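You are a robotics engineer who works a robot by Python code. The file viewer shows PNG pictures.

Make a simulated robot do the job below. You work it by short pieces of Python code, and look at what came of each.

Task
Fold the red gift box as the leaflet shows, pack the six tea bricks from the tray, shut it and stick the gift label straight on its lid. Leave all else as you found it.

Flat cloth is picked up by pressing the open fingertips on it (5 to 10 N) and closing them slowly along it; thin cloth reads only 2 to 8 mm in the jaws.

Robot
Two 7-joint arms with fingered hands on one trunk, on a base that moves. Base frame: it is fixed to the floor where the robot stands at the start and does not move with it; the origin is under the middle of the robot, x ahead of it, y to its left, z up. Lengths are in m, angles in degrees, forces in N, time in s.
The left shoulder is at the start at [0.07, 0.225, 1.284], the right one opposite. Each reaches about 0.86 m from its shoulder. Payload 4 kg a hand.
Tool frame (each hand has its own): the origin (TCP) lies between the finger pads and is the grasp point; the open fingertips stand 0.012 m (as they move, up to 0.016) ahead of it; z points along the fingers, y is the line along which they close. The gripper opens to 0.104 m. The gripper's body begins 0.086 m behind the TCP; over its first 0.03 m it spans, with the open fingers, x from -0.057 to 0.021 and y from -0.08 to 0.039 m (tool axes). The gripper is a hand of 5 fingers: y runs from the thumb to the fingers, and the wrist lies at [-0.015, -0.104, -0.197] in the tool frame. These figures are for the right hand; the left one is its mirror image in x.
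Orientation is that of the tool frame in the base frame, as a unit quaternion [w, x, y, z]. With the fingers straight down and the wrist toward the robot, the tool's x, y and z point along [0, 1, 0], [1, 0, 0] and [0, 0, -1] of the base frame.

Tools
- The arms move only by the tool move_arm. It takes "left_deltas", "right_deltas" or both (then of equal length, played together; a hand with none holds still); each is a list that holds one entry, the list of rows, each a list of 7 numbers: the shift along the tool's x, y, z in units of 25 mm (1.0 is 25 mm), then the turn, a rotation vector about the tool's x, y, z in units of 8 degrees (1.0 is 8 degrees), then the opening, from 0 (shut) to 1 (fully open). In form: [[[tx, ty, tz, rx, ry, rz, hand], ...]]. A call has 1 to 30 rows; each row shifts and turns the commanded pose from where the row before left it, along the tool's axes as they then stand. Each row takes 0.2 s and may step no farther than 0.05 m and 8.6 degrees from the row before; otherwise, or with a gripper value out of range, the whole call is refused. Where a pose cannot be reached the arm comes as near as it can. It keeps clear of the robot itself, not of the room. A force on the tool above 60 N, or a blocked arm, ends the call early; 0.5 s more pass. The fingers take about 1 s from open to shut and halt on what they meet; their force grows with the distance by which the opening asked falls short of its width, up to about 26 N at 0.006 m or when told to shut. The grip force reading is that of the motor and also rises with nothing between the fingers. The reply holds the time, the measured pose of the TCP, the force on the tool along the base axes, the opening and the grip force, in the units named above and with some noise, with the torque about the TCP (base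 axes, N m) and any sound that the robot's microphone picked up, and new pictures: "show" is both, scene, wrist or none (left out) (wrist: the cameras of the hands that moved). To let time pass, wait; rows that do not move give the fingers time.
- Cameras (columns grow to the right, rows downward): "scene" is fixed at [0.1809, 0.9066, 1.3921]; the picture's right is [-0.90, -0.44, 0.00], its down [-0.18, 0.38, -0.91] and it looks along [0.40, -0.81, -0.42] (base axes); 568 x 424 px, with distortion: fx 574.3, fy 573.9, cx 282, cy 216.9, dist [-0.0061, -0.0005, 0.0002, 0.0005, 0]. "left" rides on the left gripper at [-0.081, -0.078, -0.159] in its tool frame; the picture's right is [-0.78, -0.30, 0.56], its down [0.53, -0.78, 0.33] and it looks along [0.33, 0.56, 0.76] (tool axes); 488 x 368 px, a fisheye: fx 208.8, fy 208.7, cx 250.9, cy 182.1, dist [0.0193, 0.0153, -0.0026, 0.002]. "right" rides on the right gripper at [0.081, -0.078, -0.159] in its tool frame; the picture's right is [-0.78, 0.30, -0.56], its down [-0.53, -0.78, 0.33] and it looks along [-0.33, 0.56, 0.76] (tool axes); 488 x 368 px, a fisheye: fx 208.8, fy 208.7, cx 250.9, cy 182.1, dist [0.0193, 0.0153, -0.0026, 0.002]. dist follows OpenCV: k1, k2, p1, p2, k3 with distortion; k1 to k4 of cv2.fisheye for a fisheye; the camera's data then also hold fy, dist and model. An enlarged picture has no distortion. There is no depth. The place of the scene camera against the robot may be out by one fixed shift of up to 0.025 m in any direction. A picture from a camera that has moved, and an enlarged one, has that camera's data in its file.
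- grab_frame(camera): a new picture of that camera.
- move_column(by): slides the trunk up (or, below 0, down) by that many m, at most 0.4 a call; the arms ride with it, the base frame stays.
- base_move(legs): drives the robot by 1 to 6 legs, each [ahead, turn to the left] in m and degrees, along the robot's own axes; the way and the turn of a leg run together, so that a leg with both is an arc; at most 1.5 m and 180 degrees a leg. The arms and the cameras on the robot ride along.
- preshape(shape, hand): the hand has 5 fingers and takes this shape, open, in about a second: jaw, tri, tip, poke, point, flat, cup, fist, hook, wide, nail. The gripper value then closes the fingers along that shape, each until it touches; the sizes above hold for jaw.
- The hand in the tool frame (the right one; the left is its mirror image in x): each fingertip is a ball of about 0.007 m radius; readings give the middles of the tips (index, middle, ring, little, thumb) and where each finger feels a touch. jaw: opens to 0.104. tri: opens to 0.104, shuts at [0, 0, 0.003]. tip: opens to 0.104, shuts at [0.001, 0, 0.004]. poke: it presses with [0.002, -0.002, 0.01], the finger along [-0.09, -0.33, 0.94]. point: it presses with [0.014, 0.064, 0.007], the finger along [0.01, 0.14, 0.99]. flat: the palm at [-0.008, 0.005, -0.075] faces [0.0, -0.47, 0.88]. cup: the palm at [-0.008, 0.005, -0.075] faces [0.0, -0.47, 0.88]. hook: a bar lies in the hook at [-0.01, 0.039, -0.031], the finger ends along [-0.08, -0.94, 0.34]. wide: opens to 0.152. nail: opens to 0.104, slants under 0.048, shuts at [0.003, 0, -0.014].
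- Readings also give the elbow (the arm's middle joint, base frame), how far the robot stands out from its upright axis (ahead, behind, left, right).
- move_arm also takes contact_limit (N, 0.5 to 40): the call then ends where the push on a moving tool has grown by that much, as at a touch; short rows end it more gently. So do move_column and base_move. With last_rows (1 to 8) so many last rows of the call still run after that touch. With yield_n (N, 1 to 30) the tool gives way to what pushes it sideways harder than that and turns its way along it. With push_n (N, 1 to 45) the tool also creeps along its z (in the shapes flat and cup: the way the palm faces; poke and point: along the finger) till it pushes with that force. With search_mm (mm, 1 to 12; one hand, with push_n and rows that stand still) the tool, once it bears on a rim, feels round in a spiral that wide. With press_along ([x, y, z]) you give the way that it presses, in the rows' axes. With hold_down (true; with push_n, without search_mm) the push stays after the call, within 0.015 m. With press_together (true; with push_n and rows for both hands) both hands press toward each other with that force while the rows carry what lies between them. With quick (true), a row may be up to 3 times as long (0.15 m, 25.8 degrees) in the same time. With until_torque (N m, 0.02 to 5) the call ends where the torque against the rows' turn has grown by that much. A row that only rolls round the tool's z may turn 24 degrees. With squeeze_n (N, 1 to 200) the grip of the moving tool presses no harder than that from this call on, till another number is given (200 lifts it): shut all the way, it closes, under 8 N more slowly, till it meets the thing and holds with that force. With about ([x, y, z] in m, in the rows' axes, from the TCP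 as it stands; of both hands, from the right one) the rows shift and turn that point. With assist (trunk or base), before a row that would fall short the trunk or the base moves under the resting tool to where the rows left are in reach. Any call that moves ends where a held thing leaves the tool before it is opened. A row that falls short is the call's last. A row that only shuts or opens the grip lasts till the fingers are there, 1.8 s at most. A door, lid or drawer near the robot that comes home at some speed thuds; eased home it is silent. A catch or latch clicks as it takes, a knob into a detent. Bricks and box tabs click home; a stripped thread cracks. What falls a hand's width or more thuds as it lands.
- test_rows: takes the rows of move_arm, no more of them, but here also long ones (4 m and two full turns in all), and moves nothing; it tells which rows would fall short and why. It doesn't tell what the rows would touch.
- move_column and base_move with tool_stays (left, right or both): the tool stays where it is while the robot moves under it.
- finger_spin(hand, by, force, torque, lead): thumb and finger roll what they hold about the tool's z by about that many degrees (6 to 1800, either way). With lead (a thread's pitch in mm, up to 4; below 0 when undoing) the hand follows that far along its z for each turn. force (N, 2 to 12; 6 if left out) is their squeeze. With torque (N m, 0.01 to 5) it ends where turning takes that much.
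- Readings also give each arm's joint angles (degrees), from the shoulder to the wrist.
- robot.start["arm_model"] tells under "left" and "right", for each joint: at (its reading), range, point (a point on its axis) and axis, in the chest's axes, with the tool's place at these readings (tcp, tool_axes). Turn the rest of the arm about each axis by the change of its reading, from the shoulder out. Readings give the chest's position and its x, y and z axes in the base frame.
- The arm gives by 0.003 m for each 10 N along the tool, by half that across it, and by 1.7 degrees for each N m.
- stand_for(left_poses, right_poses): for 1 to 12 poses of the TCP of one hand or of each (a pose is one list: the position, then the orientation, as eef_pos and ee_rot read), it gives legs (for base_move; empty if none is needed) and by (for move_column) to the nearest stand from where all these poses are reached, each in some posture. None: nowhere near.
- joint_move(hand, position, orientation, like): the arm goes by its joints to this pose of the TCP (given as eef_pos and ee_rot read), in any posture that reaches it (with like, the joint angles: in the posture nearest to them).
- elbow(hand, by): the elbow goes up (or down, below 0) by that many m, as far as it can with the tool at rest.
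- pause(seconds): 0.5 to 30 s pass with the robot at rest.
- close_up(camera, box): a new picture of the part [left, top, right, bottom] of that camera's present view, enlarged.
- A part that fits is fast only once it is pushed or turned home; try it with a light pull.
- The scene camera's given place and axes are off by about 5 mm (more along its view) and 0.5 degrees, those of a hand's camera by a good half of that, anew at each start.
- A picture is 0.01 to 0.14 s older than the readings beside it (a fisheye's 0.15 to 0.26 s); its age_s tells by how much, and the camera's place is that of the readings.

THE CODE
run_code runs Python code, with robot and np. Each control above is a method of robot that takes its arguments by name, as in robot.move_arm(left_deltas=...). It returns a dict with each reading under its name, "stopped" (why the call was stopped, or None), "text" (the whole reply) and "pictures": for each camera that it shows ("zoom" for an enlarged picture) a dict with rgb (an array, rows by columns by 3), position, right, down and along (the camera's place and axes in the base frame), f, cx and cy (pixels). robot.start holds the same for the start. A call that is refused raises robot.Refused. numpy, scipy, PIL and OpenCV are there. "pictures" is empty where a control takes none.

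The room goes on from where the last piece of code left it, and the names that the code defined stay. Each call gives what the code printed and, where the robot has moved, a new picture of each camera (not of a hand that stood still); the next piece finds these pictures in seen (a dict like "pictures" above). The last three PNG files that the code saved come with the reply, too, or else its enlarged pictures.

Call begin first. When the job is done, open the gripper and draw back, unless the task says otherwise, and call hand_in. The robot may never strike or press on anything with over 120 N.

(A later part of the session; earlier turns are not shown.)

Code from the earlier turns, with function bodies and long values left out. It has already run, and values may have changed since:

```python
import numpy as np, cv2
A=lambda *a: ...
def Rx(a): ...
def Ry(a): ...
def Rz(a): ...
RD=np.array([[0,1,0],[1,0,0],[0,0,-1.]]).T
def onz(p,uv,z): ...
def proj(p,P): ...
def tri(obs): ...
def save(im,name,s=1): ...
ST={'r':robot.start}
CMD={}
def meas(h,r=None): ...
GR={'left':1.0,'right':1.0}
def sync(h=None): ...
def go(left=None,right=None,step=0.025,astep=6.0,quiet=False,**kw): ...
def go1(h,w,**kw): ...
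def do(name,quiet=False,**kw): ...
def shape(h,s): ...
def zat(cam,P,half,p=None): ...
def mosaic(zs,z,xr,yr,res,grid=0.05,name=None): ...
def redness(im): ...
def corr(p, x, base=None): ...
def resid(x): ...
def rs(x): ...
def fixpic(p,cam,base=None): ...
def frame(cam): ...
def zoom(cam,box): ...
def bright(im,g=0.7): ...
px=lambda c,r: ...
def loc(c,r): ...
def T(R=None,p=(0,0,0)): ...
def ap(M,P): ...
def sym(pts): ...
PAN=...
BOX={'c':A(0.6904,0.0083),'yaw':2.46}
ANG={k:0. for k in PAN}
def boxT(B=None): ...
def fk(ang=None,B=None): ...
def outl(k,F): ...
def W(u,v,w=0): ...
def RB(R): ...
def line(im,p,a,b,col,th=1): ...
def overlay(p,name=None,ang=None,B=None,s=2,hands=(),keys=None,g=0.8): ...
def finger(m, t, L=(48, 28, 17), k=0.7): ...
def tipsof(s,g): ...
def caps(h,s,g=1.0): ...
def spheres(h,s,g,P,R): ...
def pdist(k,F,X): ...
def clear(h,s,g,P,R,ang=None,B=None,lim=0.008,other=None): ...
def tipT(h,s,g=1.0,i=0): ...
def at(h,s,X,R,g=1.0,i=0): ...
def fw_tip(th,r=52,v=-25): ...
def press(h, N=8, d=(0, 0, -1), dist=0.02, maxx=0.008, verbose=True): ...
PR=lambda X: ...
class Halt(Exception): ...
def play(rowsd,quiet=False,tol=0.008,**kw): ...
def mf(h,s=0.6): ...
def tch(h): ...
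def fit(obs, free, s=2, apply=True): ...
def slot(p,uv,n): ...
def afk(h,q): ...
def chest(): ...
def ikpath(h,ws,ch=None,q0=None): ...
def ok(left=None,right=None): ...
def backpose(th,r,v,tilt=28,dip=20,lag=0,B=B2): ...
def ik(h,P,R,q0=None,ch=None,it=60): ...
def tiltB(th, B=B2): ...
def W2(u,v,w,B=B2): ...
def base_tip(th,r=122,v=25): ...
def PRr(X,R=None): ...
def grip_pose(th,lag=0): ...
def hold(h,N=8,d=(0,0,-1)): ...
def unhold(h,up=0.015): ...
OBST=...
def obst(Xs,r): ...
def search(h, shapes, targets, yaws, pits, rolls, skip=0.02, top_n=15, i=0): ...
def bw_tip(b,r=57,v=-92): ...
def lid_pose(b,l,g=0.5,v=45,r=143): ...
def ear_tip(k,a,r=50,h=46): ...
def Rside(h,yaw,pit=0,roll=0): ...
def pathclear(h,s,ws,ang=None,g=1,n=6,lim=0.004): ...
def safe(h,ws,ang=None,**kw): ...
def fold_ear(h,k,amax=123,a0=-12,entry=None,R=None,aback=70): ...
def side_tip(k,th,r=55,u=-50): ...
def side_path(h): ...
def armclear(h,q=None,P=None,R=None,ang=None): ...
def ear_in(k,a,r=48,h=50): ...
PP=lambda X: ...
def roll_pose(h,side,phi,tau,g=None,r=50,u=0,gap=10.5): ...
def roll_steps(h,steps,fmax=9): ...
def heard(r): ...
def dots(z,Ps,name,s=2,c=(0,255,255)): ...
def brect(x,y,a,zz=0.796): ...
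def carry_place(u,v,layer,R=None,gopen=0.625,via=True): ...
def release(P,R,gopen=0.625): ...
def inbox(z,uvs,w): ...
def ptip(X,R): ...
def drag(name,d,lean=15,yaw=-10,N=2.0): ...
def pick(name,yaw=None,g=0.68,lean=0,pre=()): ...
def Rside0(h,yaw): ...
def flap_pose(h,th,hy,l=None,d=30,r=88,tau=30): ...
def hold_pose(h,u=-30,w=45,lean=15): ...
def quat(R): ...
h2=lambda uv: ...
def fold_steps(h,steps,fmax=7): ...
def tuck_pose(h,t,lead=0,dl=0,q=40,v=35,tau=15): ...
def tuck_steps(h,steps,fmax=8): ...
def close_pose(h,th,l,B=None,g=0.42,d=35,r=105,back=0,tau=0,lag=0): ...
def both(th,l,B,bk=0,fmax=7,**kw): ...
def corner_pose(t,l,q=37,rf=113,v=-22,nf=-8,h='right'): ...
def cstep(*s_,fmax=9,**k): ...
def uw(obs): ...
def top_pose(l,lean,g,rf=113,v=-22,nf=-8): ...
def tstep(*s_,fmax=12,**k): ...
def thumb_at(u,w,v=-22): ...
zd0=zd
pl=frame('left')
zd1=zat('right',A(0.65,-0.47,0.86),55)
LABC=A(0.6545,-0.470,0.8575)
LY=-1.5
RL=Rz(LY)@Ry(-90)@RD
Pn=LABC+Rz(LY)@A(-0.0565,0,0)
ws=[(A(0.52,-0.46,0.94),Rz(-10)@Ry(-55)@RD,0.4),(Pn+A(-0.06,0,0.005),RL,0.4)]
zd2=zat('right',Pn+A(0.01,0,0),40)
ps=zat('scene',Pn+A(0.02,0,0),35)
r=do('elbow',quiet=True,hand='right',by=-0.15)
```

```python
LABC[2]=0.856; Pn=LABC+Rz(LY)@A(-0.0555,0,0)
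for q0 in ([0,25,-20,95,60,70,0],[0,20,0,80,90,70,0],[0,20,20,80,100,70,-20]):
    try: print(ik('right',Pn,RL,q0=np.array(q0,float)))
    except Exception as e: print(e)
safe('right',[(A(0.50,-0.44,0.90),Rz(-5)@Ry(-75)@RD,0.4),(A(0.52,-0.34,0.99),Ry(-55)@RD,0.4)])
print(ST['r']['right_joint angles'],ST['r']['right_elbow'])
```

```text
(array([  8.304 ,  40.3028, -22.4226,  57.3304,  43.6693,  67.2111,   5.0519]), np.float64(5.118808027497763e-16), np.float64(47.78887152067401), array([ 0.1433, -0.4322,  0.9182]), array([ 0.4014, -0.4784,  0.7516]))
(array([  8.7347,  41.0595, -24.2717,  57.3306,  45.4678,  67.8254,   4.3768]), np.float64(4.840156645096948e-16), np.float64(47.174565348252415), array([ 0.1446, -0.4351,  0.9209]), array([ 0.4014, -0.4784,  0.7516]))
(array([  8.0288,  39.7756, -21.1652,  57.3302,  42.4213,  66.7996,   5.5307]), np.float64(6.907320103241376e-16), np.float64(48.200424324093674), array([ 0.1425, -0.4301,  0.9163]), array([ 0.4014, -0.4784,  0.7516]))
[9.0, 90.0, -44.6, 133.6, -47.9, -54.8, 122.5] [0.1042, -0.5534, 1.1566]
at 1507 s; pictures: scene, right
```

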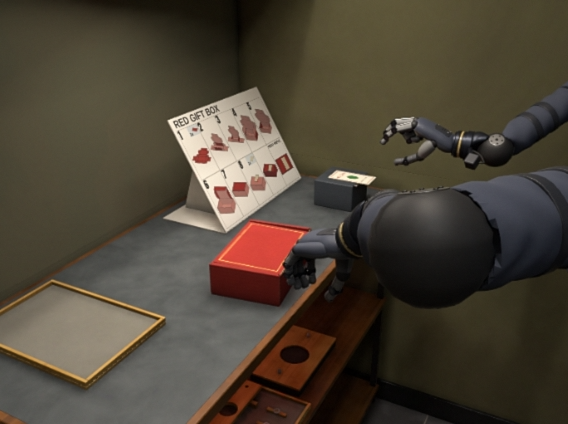

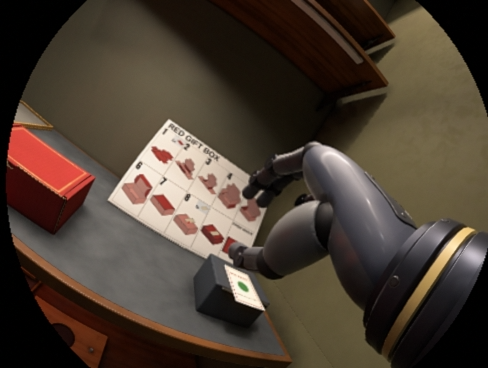

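```python
Pj=A(0.53,-0.36,0.98); Rj=Ry(-70)@RD
q=ik('right',Pj,Rj,q0=np.array([0,30,-15,120,40,45,0.])); print(q)
try:
    r=do('joint_move',quiet=True,hand='right',position=[float(v) for v in Pj],orientation=quat(Rj),like=[float(v) for v in q[0]]); sync(); print(r['stopped'],r['right_joint angles'],r['right_elbow'],heard(r))
except robot.Refused as e: print('refused',e)
Rl=RB(Ry(-77)@RD)
print(ok(right=[(Pn+A(-0.06,0,0.005),RL,0.4),(Pn+A(0.006,0,0),RL,0.3),(Pn+A(-0.02,0,0.04),RL,0.0),(W(-50,-20,130),Rl),(W(-48,-20,92),Rl),(W(-110,-20,100),Rl)]))
print(clear('right','tri',0.0,W(-48,-20,92),Rl,lim=0.04),armclear('right',P=W(-48,-20,92),R=Rl))
```

```text
(array([-19.8774,  25.0439,  15.9434, 121.8979,  54.0713,   1.7718, -24.6788]), np.float64(3.16998400930254e-16), np.float64(22.102100941397083), array([ 0.0053, -0.3692,  0.8838]), array([ 0.3089, -0.375 ,  0.9493]))
None [0.4, 81.2, -41.5, 122.3, -73.8, -61.9, 135.8] [0.1041, -0.5491, 1.1058] []
right hand would fall short: row 2 (row 2: joint 7 at its end (1 is at the shoulder); short by 0.028 m and 0.0 degrees; another posture of the arm reaches the last pose; with assist the robot looks for a place from which the rows are in reach)
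right fingertips at the last pose, as now bent (base frame): [[0.595, -0.051, 0.91], [0.596, -0.069, 0.91], [0.534, -0.093, 0.889], [0.529, -0.105, 0.89], [0.582, -0.061, 0.855]]
False
{'F': ('t1', 4), 'lid': ('t1', 7), 'tuck': ('t1', 7)} ('F', 149, 'table', 96, 'obst', 292, array([ 0.24, -0.33,  0.89]))
at 1509 s; pictures: scene, right
```

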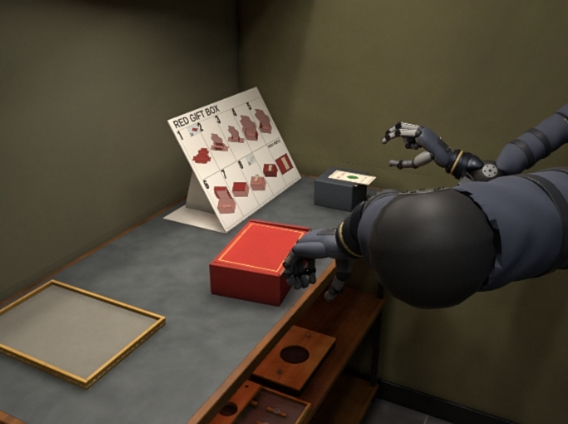

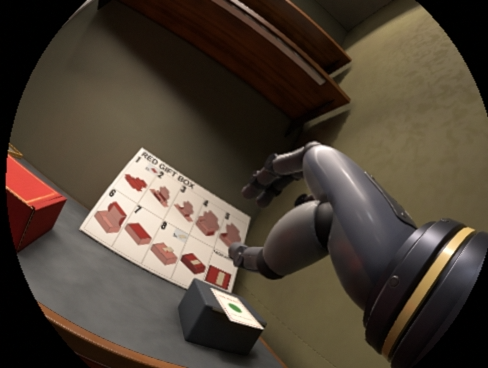

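```python
r=do('elbow',quiet=True,hand='right',by=-0.25); sync(); print(r['right_joint angles'],r['right_elbow'])
print(ok(right=[(Pn+A(-0.06,0,0.005),RL,0.4),(Pn+A(0.006,0,0),RL,0.3),(Pn+A(-0.02,0,0.04),RL,0.0),(W(-50,-20,130),Rl),(W(-48,-20,92),Rl),(W(-110,-20,100),Rl)]))
Pj=A(0.52,-0.42,0.92); Rj=Ry(-88)@RD
q=ik('right',Pj,Rj,q0=np.array([8,40,-22,80,44,67,5.])); print(q)
```

```text
[-20.5, 27.1, 14.8, 122.1, -99.9, -4.0, 130.3] [0.0018, -0.3782, 0.8874]
right hand would fall short: row 2 (row 2: joint 7 at its end (1 is at the shoulder); short by 0.034 m and 0.0 degrees; another posture of the arm reaches the last pose; with assist the robot looks for a place from which the rows are in reach)
right fingertips at the last pose, as now bent (base frame): [[0.595, -0.052, 0.908], [0.596, -0.07, 0.908], [0.535, -0.095, 0.887], [0.529, -0.107, 0.888], [0.582, -0.063, 0.853]]
False
(array([-17.6667,  48.5502,  -9.4591,  93.8322,  54.4658,  57.7111, -10.8374]), np.float64(2.530364661241691e-16), np.float64(48.33325439398482), array([ 0.0387, -0.4695,  0.9515]), array([ 0.3192, -0.435 ,  0.8225]))
at 1511 s; pictures: scene
```

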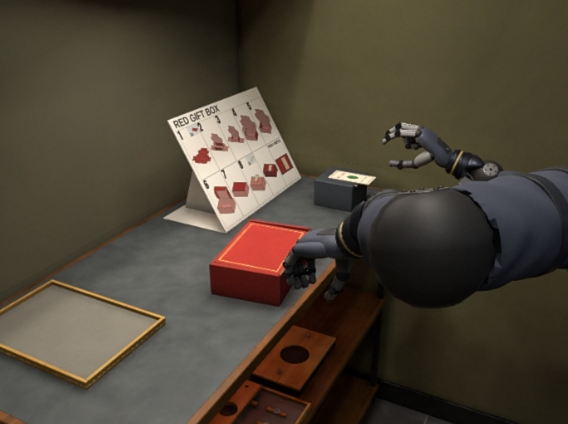

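```python
Pj=A(0.52,-0.40,0.94)
q=ik('right',Pj,Rj,q0=np.array([8,40,-22,80,44,67,5.]))
try:
    r=do('joint_move',quiet=True,hand='right',position=[float(v) for v in Pj],orientation=quat(Rj),like=[float(v) for v in q[0]]); sync(); print(r['stopped'],r['right_joint angles'],r['right_elbow'],heard(r))
except robot.Refused as e: print('refused',e)
print(ok(right=[(Pn+A(-0.06,0,0.005),RL,0.4),(Pn+A(0.006,0,0),RL,0.3),(Pn+A(-0.02,0,0.04),RL,0.0),(W(-50,-20,130),Rl),(W(-48,-20,92),Rl),(W(-110,-20,100),Rl)]))
```

```text
refused it found no way there; nothing moved
right hand would fall short: row 2 (row 2: joint 7 at its end (1 is at the shoulder); short by 0.034 m and 0.0 degrees; another posture of the arm reaches the last pose; with assist the robot looks for a place from which the rows are in reach)
right fingertips at the last pose, as now bent (base frame): [[0.595, -0.052, 0.908], [0.596, -0.07, 0.908], [0.535, -0.095, 0.887], [0.529, -0.107, 0.888], [0.582, -0.063, 0.853]]
False
at 1511 s; pictures: scene
```

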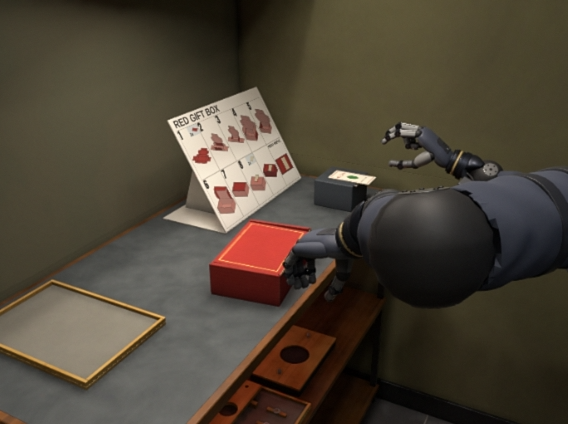

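```python
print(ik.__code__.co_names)
for Pj,pit in ((A(0.53,-0.36,0.98),-82),(A(0.53,-0.36,0.99),-90),(A(0.52,-0.36,0.96),-78),(A(0.54,-0.36,1.0),-100)):
    Rj=Ry(pit)@RD
    q=ik('right',Pj,Rj,q0=np.array([-20,27,10,118,45,25,-15.])); print(q[0].round())
    try:
        r=do('joint_move',quiet=True,hand='right',position=[float(v) for v in Pj],orientation=quat(Rj),like=[float(v) for v in q[0]]); sync(); print(r['stopped'],r['right_joint angles'],r['right_elbow'],heard(r)); break
    except robot.Refused as e: print('refused',e)
```

```text
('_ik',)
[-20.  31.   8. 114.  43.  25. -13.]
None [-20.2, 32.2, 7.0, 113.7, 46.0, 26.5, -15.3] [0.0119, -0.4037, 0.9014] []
at 1515 s; pictures: scene, right
```

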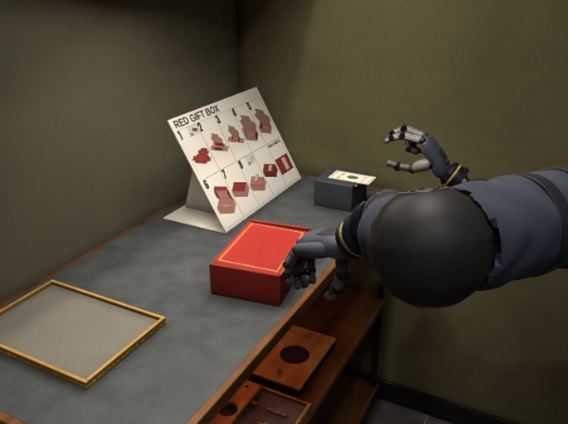

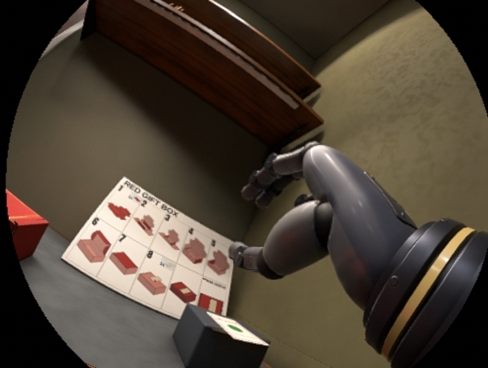

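```python
print(ok(right=[(Pn+A(-0.06,0,0.005),RL,0.4),(Pn+A(0.006,0,0),RL,0.3),(Pn+A(-0.02,0,0.04),RL,0.0),(W(-50,-20,130),Rl),(W(-48,-20,92),Rl),(W(-110,-20,100),Rl)]))
safe('right',[(Pn+A(-0.06,0,0.005),RL,0.3),(Pn+A(-0.025,0,0.0),RL,0.16)],step=0.015)
do('pause',quiet=True,seconds=0.5); print(ST['r']['right_fingertips'],ST['r']['right_joint angles'],meas('right')[0])
zd3=zat('right',Pn+A(0.0,0,0),45); save(bright(zd3['rgb']),'b.png',2)
ps=zat('scene',Pn+A(0.0,0,0),25); save(bright(ps['rgb']),'a.png',2)
```

```text
True
[[0.0078, 0.0128, 0.0037], [-0.0092, 0.0139, 0.0031], [-0.024, -0.0068, -0.0571], [-0.0369, -0.0078, -0.0629], [0.0009, -0.0102, 0.0006]] [0.2, 36.2, -8.2, 63.6, 32.8, 62.8, 8.6] [ 0.5743 -0.4698  0.8568]
at 1519 s; pictures: scene, right, b.png, a.png
```

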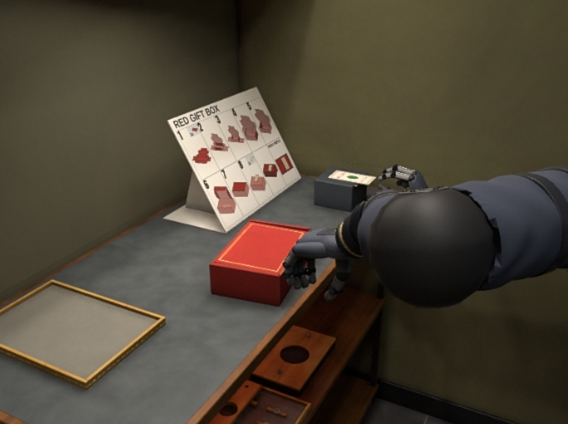

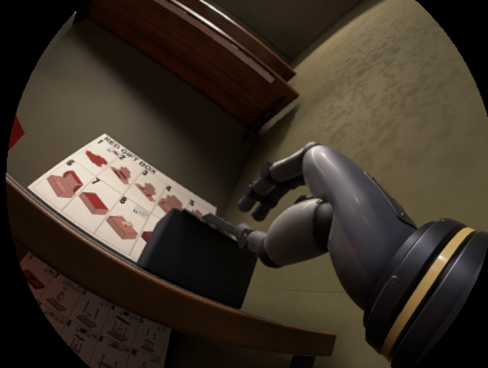

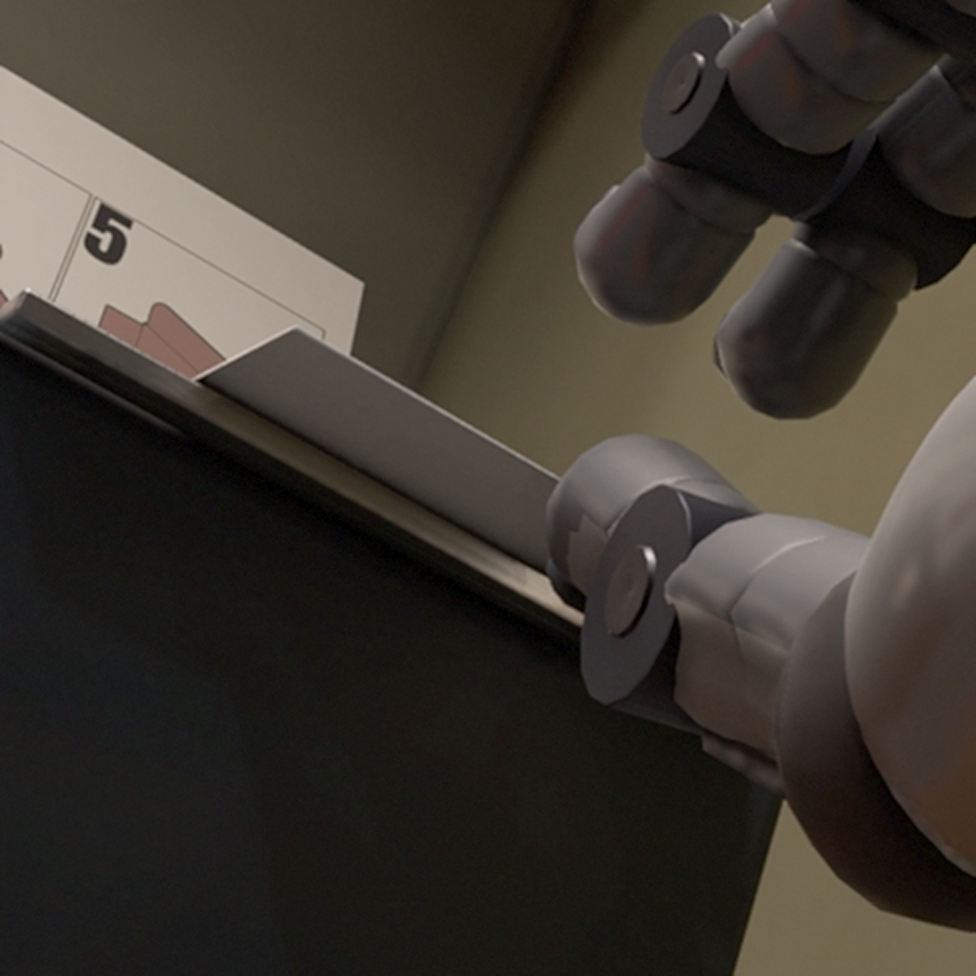

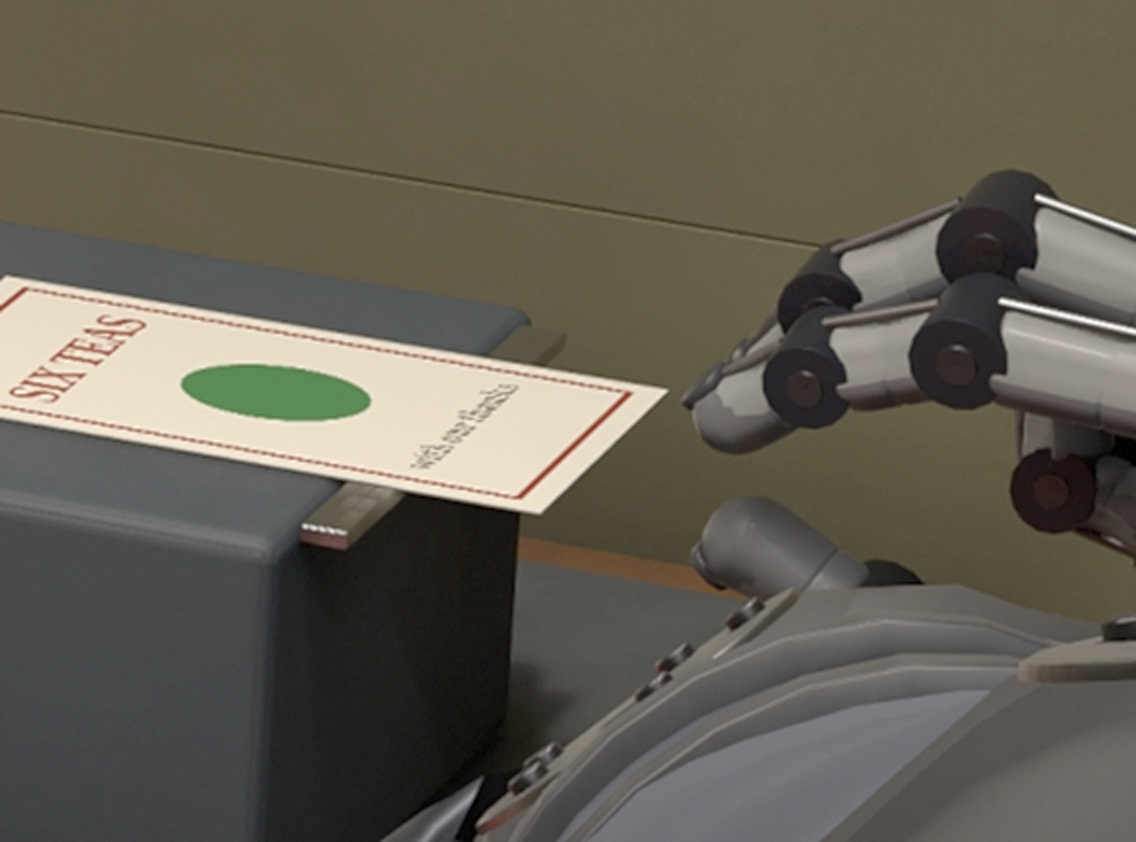

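```python
print(tri([(zd1,h2((475,717))),(zd3,h2((295,329)))]), tri([(zd1,h2((290,603))),(zd3,h2((29,292)))]))
Pg=Pn+Rz(LY)@A(0.0075,0,0); Pg[2]=0.856
go1('right',(Pn+A(-0.025,0,0.0),RL,0.25,3),quiet=True)
go1('right',(Pg,RL,0.25),step=0.005,quiet=True); print(mf('right'),tch('right'))
go1('right',(Pg,RL,0.1,3),quiet=True); ps=zat('scene',Pn+A(0.02,0,0),35); save(bright(ps['rgb']),'c.png',1.5)
r=go1('right',(Pg,RL,0.0,1),quiet=True,squeeze_n=10); print(heard(r),mf('right'),tch('right'),ST['r']['right_opening'],ST['r']['right_grip_force'])
ps=zat('scene',Pn+A(0.02,0,0),35); save(bright(ps['rgb']),'a.png',2)
zd3=zat('right',Pn+A(0.0,0,0),45); save(bright(zd3['rgb']),'b.png',2)
```

```text
(array([ 0.5993, -0.441 ,  0.8552]), array([0.0016, 0.0016])) (array([ 0.6245, -0.4218,  0.8546]), array([0.0018, 0.0018]))
[-0.17  0.21  0.28] None
[] [ 0.43  0.   -0.14] [[0.0087, 0.0014, 0.0032], [-0.0091, 0.0002, 0.0042], None, None, [0.0007, -0.0005, 0.0024]] 0.0002 9.3
at 1526 s; pictures: scene, right, c.png, a.png, b.png
```

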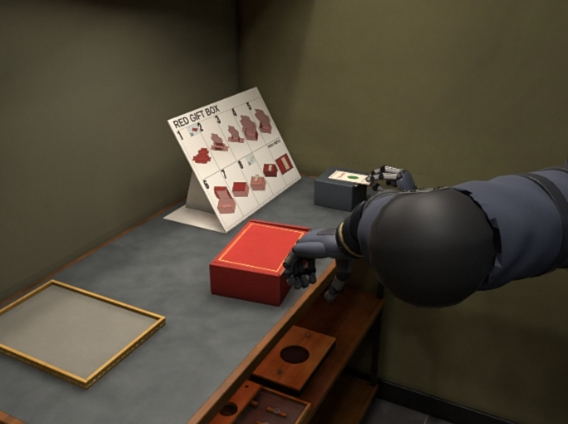

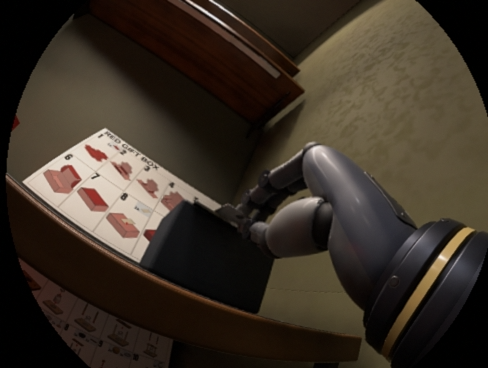

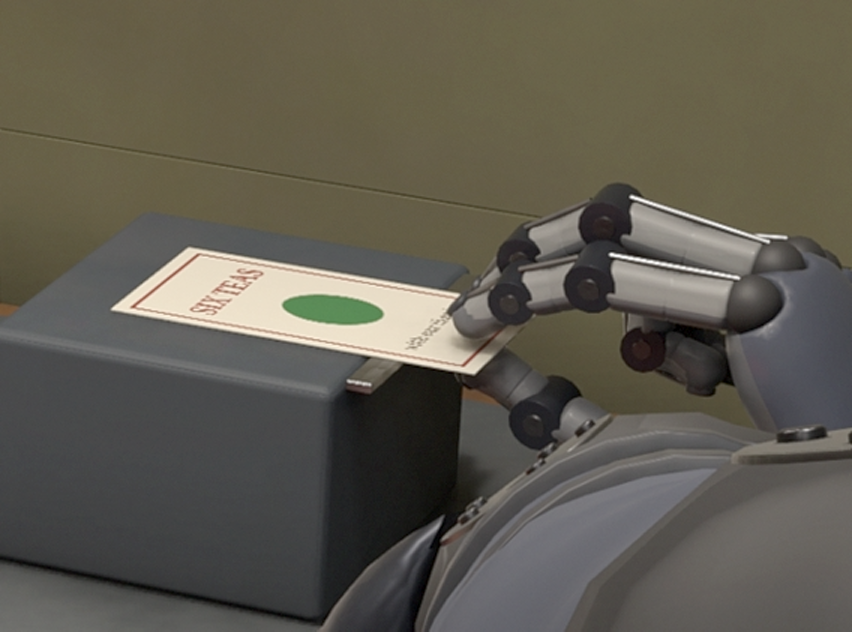

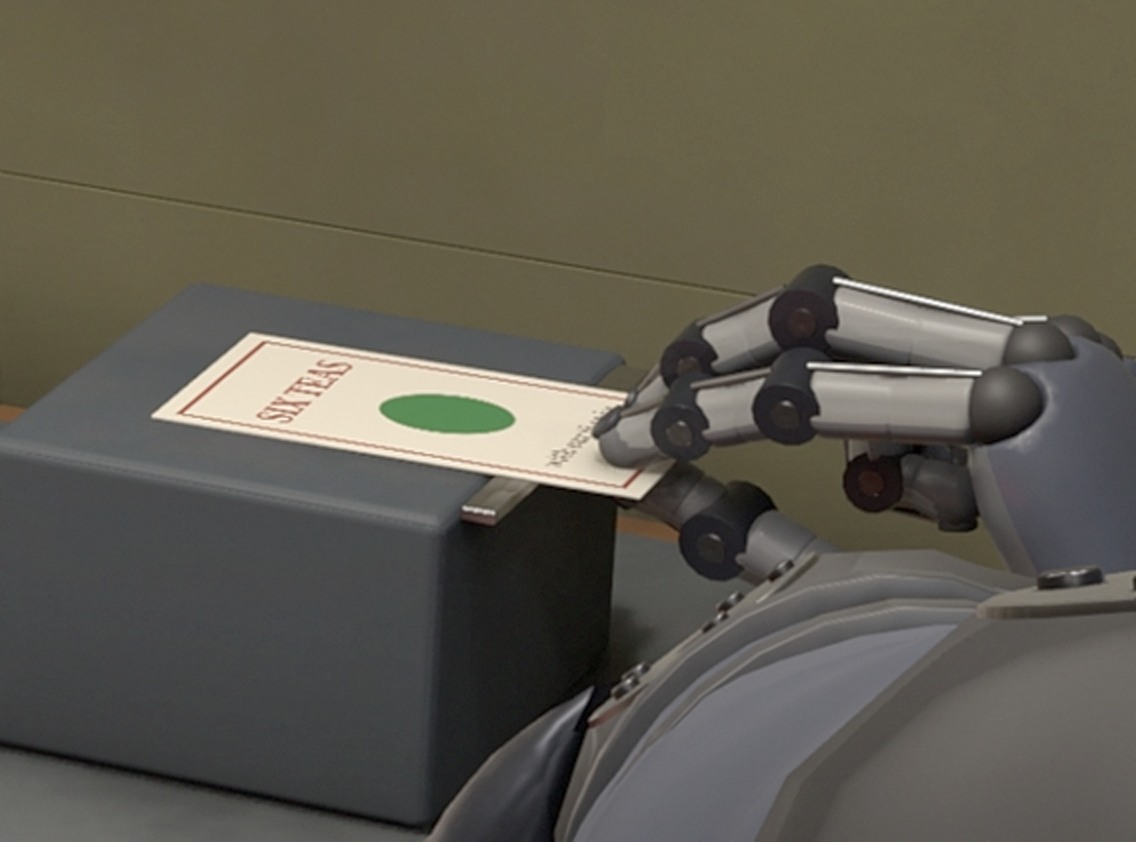

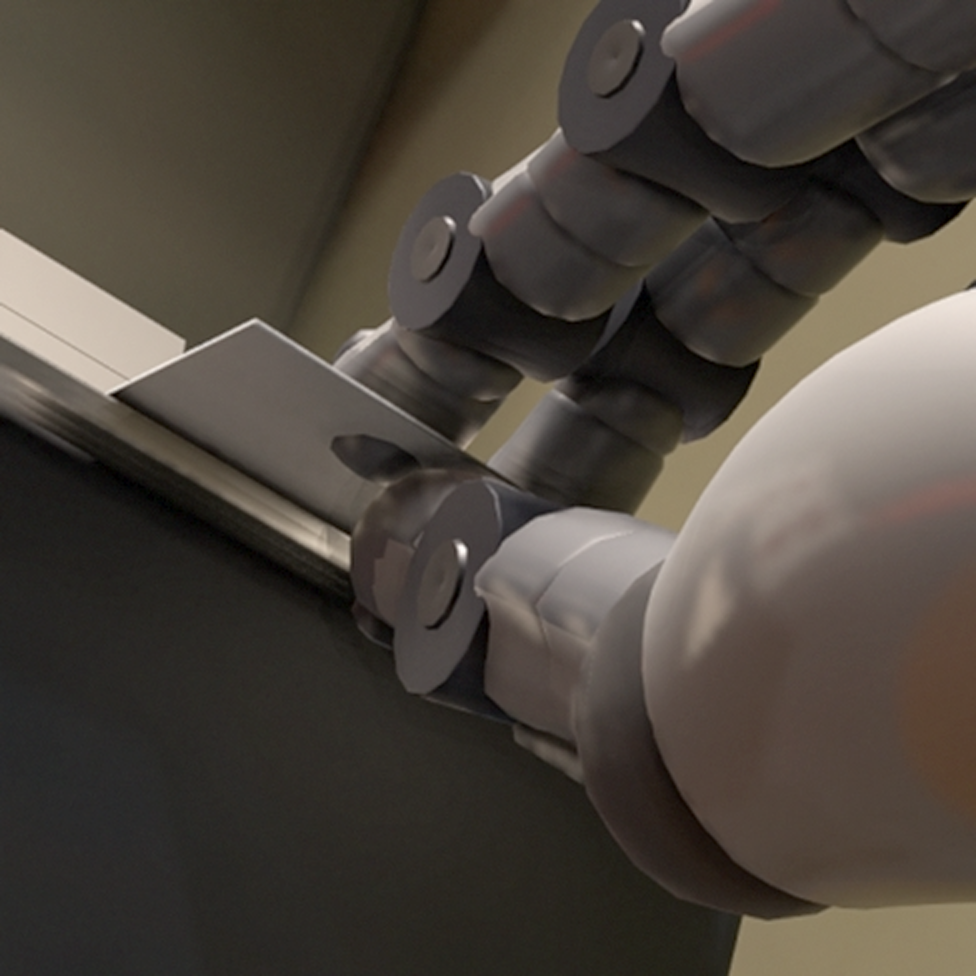

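```python
for d in ((-0.002,0.001),(-0.005,0.003),(-0.010,0.007),(-0.018,0.016)):
    r=go1('right',(Pg+A(d[0],0,d[1]),RL,0.0),step=0.002,quiet=True); hs=heard(r); f=mf('right'); print(d,f,hs+heard(ST['r']),r['stopped'],[t is not None for t in tch('right') or []])
    if np.linalg.norm(f)>5: break
ps=zat('scene',Pn+A(0.02,0,0),35); save(bright(ps['rgb']),'a.png',2)
zd3=zat('right',Pn+A(0.0,0,0.01),50); save(bright(zd3['rgb']),'b.png',2)
```

```text
(-0.002, 0.001) [-0.36 -0.19  0.17] [] None [True, True, False, False, True]
(-0.005, 0.003) [ 0.   -0.18 -0.18] [] None [True, True, False, False, True]
(-0.01, 0.007) [-0.07  0.39 -0.25] [] None [True, True, False, False, True]
(-0.018, 0.016) [-0.12  0.09 -0.25] [] None [True, True, False, False, True]
at 1533 s; pictures: scene, right, a.png, b.png
```

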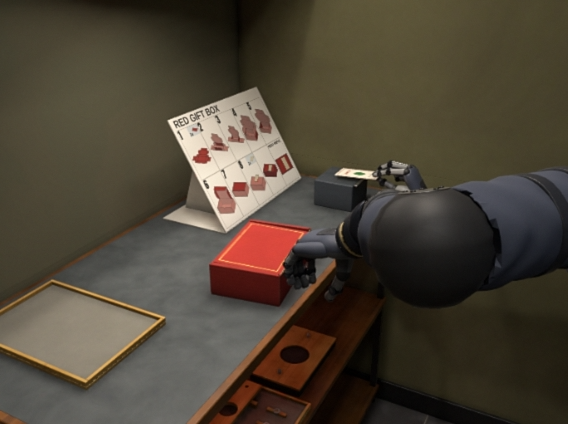

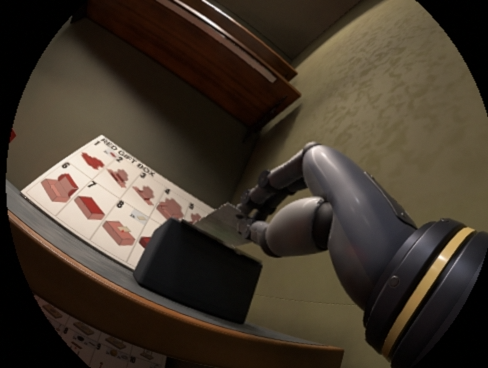

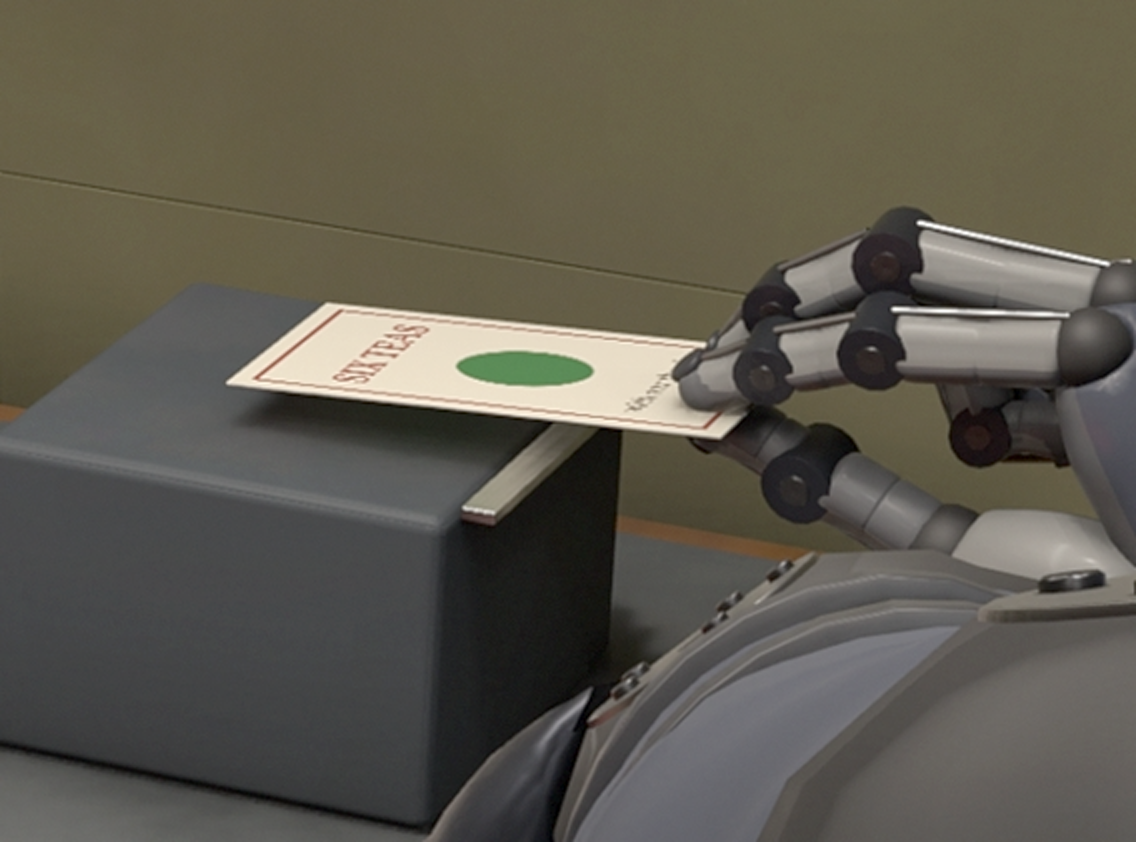

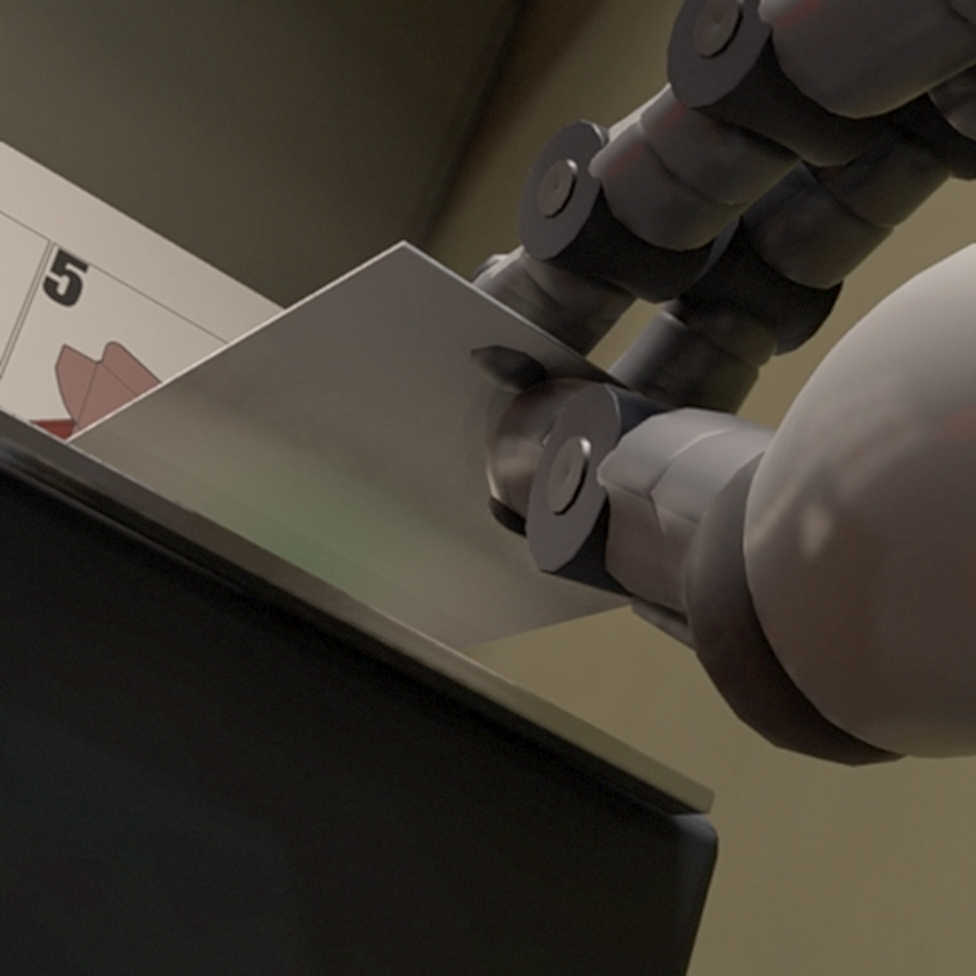

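```python
P,R=CMD['right']
go1('right',(P+A(-0.01,0,0.05),R,0.0),step=0.01,quiet=True)
Rl=RB(Ry(-86)@RD)
ws=[(A(0.585,-0.30,0.93),RL,0.0),(W(-70,-60,135),Rl,0.0)]
safe('right',ws,step=0.012)
r=do('base_move',quiet=True,legs=[[0.05,0.0]],tool_stays='right'); sync(); GR['right']=0.0; print(r['chest position'],r['stopped'],r['right_touch'])
shape('left','tip')
Rp=Rside('left',-90,0,5)
wl=[(W(-20,170,170),Rside('left',-50,-10,0),0.25),(W(46,20,150),Rp,0.25)]
print(ok(left=wl+[(W(46,-20,80),Rp,0.25)]),armclear('left',P=W(46,-20,80),R=Rp))
safe('left',wl); print(ST['r']['left_fingertips'])
safe('right',[(W(-48,-20,118),Rl,0.0)],step=0.01)
do('pause',quiet=True,seconds=0.7)
zl=zat('left',W(0,-10,75),100); overlay(zl,'a.png',keys=['lid','sL','sR','F'])
```

```text
[0.0678, -0.0002, 1.1681] None [[0.008, 0.0013, 0.0035], [-0.0103, 0.001, 0.0024], None, None, [-0.0002, 0.0004, 0.0032]]
True ('sL', 167, 'table', 237, 'obst', 255, array([0.47, 0.22, 1.14]))
[[0.0009, 0.02, 0.0041], [0.0085, -0.004, -0.0467], [0.0245, -0.006, -0.0562], [0.0374, -0.0079, -0.061], [-0.0005, -0.0208, 0.0031]]
at 1550 s; pictures: scene, right, left, a.png
```

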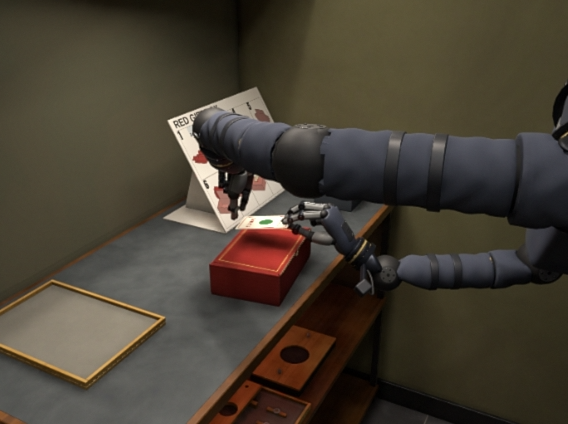

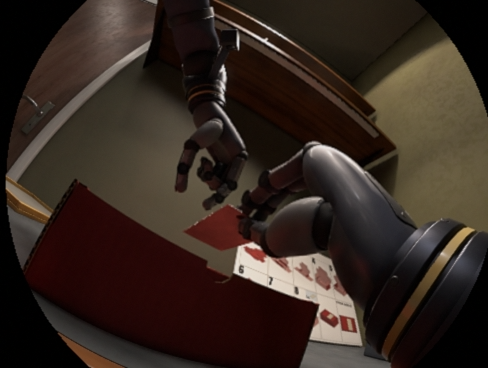

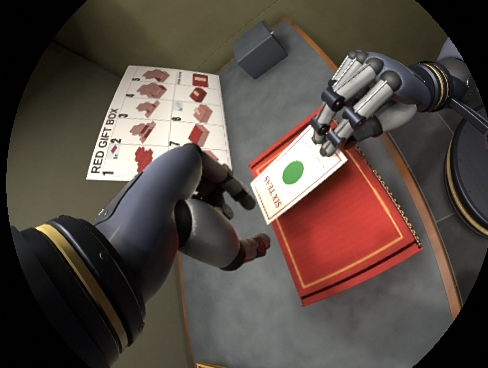

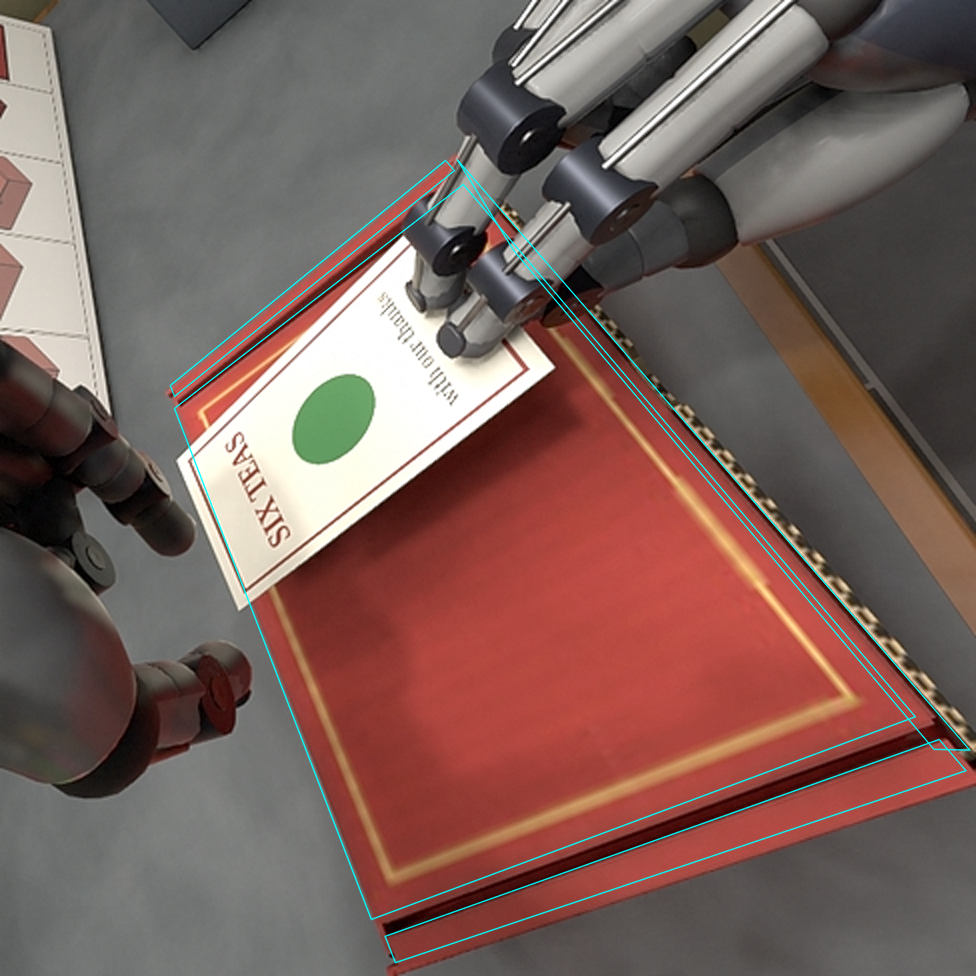

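```python
import inspect
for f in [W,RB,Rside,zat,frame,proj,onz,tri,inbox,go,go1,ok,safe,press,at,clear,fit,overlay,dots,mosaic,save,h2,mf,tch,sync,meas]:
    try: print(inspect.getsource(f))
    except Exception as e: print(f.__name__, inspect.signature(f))
print(BOX,ANG)
print(CMD)
print(PAN.keys())
```

```text
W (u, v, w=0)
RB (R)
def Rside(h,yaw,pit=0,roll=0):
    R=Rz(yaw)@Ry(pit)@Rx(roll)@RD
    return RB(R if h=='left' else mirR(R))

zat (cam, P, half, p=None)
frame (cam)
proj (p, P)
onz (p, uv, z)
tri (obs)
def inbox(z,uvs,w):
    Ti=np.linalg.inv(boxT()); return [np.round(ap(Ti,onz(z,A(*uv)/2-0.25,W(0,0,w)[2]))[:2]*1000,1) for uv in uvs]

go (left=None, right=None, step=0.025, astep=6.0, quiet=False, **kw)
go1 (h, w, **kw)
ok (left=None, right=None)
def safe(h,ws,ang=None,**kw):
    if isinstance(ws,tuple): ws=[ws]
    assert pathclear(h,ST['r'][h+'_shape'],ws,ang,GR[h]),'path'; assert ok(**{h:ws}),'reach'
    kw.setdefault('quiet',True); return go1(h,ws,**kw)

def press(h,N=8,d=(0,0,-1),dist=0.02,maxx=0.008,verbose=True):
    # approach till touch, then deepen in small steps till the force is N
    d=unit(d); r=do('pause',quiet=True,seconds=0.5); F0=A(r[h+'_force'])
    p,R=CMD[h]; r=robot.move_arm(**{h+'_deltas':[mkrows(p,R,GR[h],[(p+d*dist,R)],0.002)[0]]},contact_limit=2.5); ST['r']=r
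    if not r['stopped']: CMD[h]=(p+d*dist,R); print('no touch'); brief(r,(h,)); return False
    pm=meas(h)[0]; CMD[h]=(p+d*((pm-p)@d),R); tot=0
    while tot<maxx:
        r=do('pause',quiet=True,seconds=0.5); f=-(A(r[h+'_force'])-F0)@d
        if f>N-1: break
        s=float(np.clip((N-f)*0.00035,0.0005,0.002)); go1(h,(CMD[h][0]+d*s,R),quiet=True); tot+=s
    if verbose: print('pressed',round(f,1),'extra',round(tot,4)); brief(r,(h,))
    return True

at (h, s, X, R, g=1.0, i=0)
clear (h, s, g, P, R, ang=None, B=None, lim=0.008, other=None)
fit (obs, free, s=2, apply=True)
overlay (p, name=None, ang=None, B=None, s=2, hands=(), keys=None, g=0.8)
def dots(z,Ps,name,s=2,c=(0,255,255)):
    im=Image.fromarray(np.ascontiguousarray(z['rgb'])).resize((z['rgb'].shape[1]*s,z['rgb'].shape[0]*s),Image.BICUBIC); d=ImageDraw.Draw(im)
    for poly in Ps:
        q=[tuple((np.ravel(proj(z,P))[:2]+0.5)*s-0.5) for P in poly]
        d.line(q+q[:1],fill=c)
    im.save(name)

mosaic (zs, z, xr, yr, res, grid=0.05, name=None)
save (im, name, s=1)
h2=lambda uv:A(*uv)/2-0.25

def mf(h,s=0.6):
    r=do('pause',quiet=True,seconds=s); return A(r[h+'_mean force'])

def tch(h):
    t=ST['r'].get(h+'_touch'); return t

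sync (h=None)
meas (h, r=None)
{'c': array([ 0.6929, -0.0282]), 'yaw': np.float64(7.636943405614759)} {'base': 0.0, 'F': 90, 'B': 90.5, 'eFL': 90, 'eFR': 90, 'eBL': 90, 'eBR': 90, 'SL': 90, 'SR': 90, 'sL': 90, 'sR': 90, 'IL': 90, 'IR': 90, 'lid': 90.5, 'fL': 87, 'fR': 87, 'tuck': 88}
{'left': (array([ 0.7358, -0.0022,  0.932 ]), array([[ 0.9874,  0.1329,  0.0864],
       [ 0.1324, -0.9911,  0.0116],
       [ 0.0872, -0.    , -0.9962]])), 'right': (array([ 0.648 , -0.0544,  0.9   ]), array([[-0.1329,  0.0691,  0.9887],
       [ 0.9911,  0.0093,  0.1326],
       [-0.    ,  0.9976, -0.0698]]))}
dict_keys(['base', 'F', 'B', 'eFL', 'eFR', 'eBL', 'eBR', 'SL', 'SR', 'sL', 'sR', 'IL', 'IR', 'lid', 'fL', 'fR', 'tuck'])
at 1550 s; pictures: none, as the robot has not moved
```

```python
for k in ['base','F','lid','tuck']: print(k,PAN[k])
pl=frame('left'); pr=frame('right'); ps=frame('scene')
save(pl['rgb'],'l.png',2); save(pr['rgb'],'r.png',2)
zs_=zat('scene',W(0,0,90),0.13); save(zs_['rgb'],'s.png',2)
print(meas('left'),meas('right'))
```

```text
base (None, (0, 0), 0, [(-71.5, 108.5), (71.5, 108.5), (71.5, -108.5), (-71.5, -108.5)])
F ('base', (-71.5, 0), 180, [(0, 105.5), (67.5, 105.5), (67.5, -105.5), (0, -105.5)])
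lid ('B', (67.5, 0), 0, [(0, 97.3), (139, 97), (139, -97), (0, -97.3)])
tuck ('lid', (139, 0), 0, [(0, 92), (43, 92), (56, 86), (62, 72), (62, -72), (56, -86), (43, -92), (0, -92)])
Traceback (most recent call last):
  File "code196", line 4, in <module>
    zs_=zat('scene',W(0,0,90),0.13); save(zs_['rgb'],'s.png',2)
Refused: the box must be [left, top, right, bottom]
at 1550 s; pictures: l.png, r.png
```

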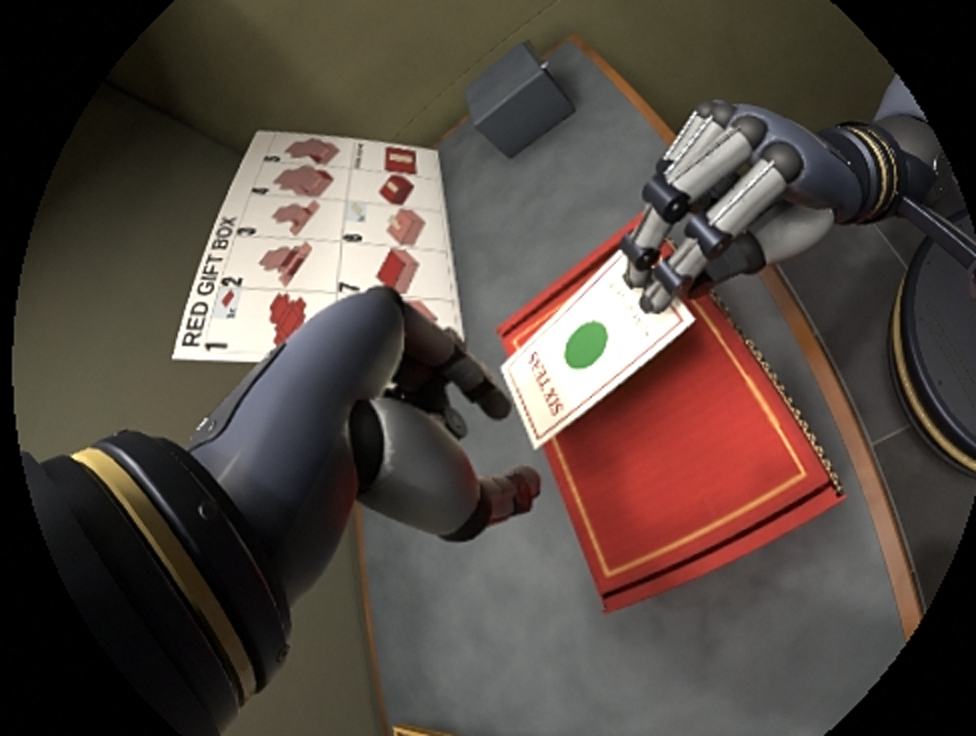

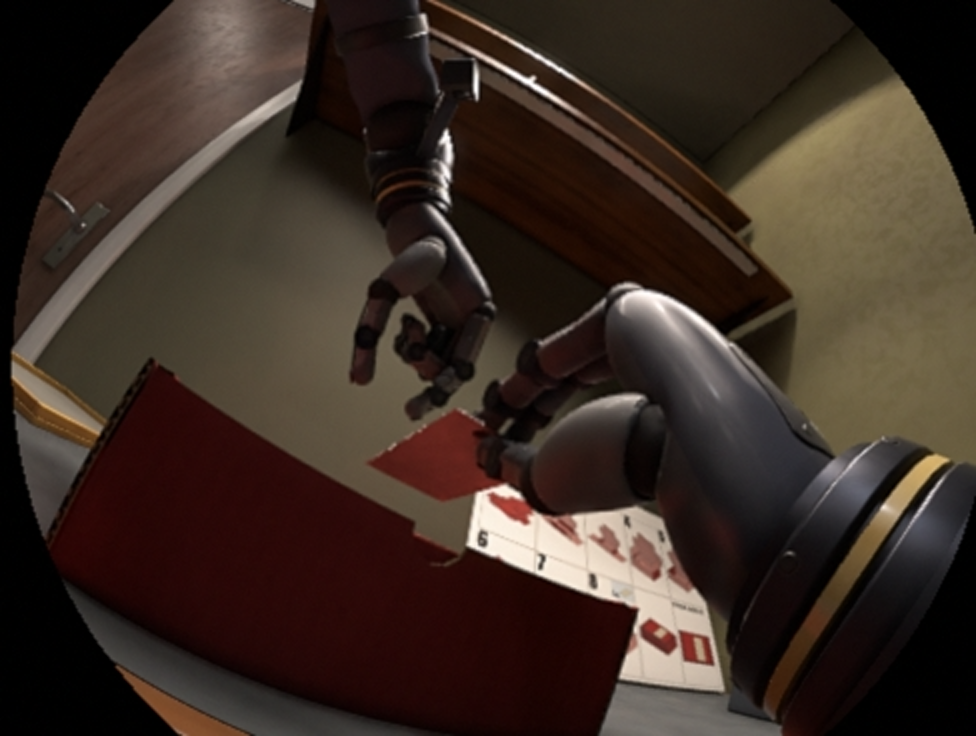

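```python
zs_=zat('scene',W(0,0,90),80); save(zs_['rgb'],'s.png',2)
zl2=zat('left',W(0,-10,80),110); save(zl2['rgb'],'l.png',2)
zr2=zat('right',W(0,-10,100),70); save(bright(zr2['rgb']) if 0 else zr2['rgb'],'r.png',2)
print(meas('left'),meas('right'))
print(zs_['rgb'].shape,zl2['rgb'].shape,zr2['rgb'].shape)
```

```text
(array([ 0.735 , -0.0039,  0.9316]), array([[ 0.9866,  0.1378,  0.0873],
       [ 0.1372, -0.9905,  0.012 ],
       [ 0.0881,  0.0001, -0.9961]])) (array([ 0.6484, -0.0552,  0.8993]), array([[-0.1309,  0.0705,  0.9889],
       [ 0.9914,  0.0096,  0.1306],
       [-0.0003,  0.9975, -0.0712]]))
(421, 568, 3) (488, 488, 3) (488, 488, 3)
at 1550 s; pictures: s.png, l.png, r.png
```

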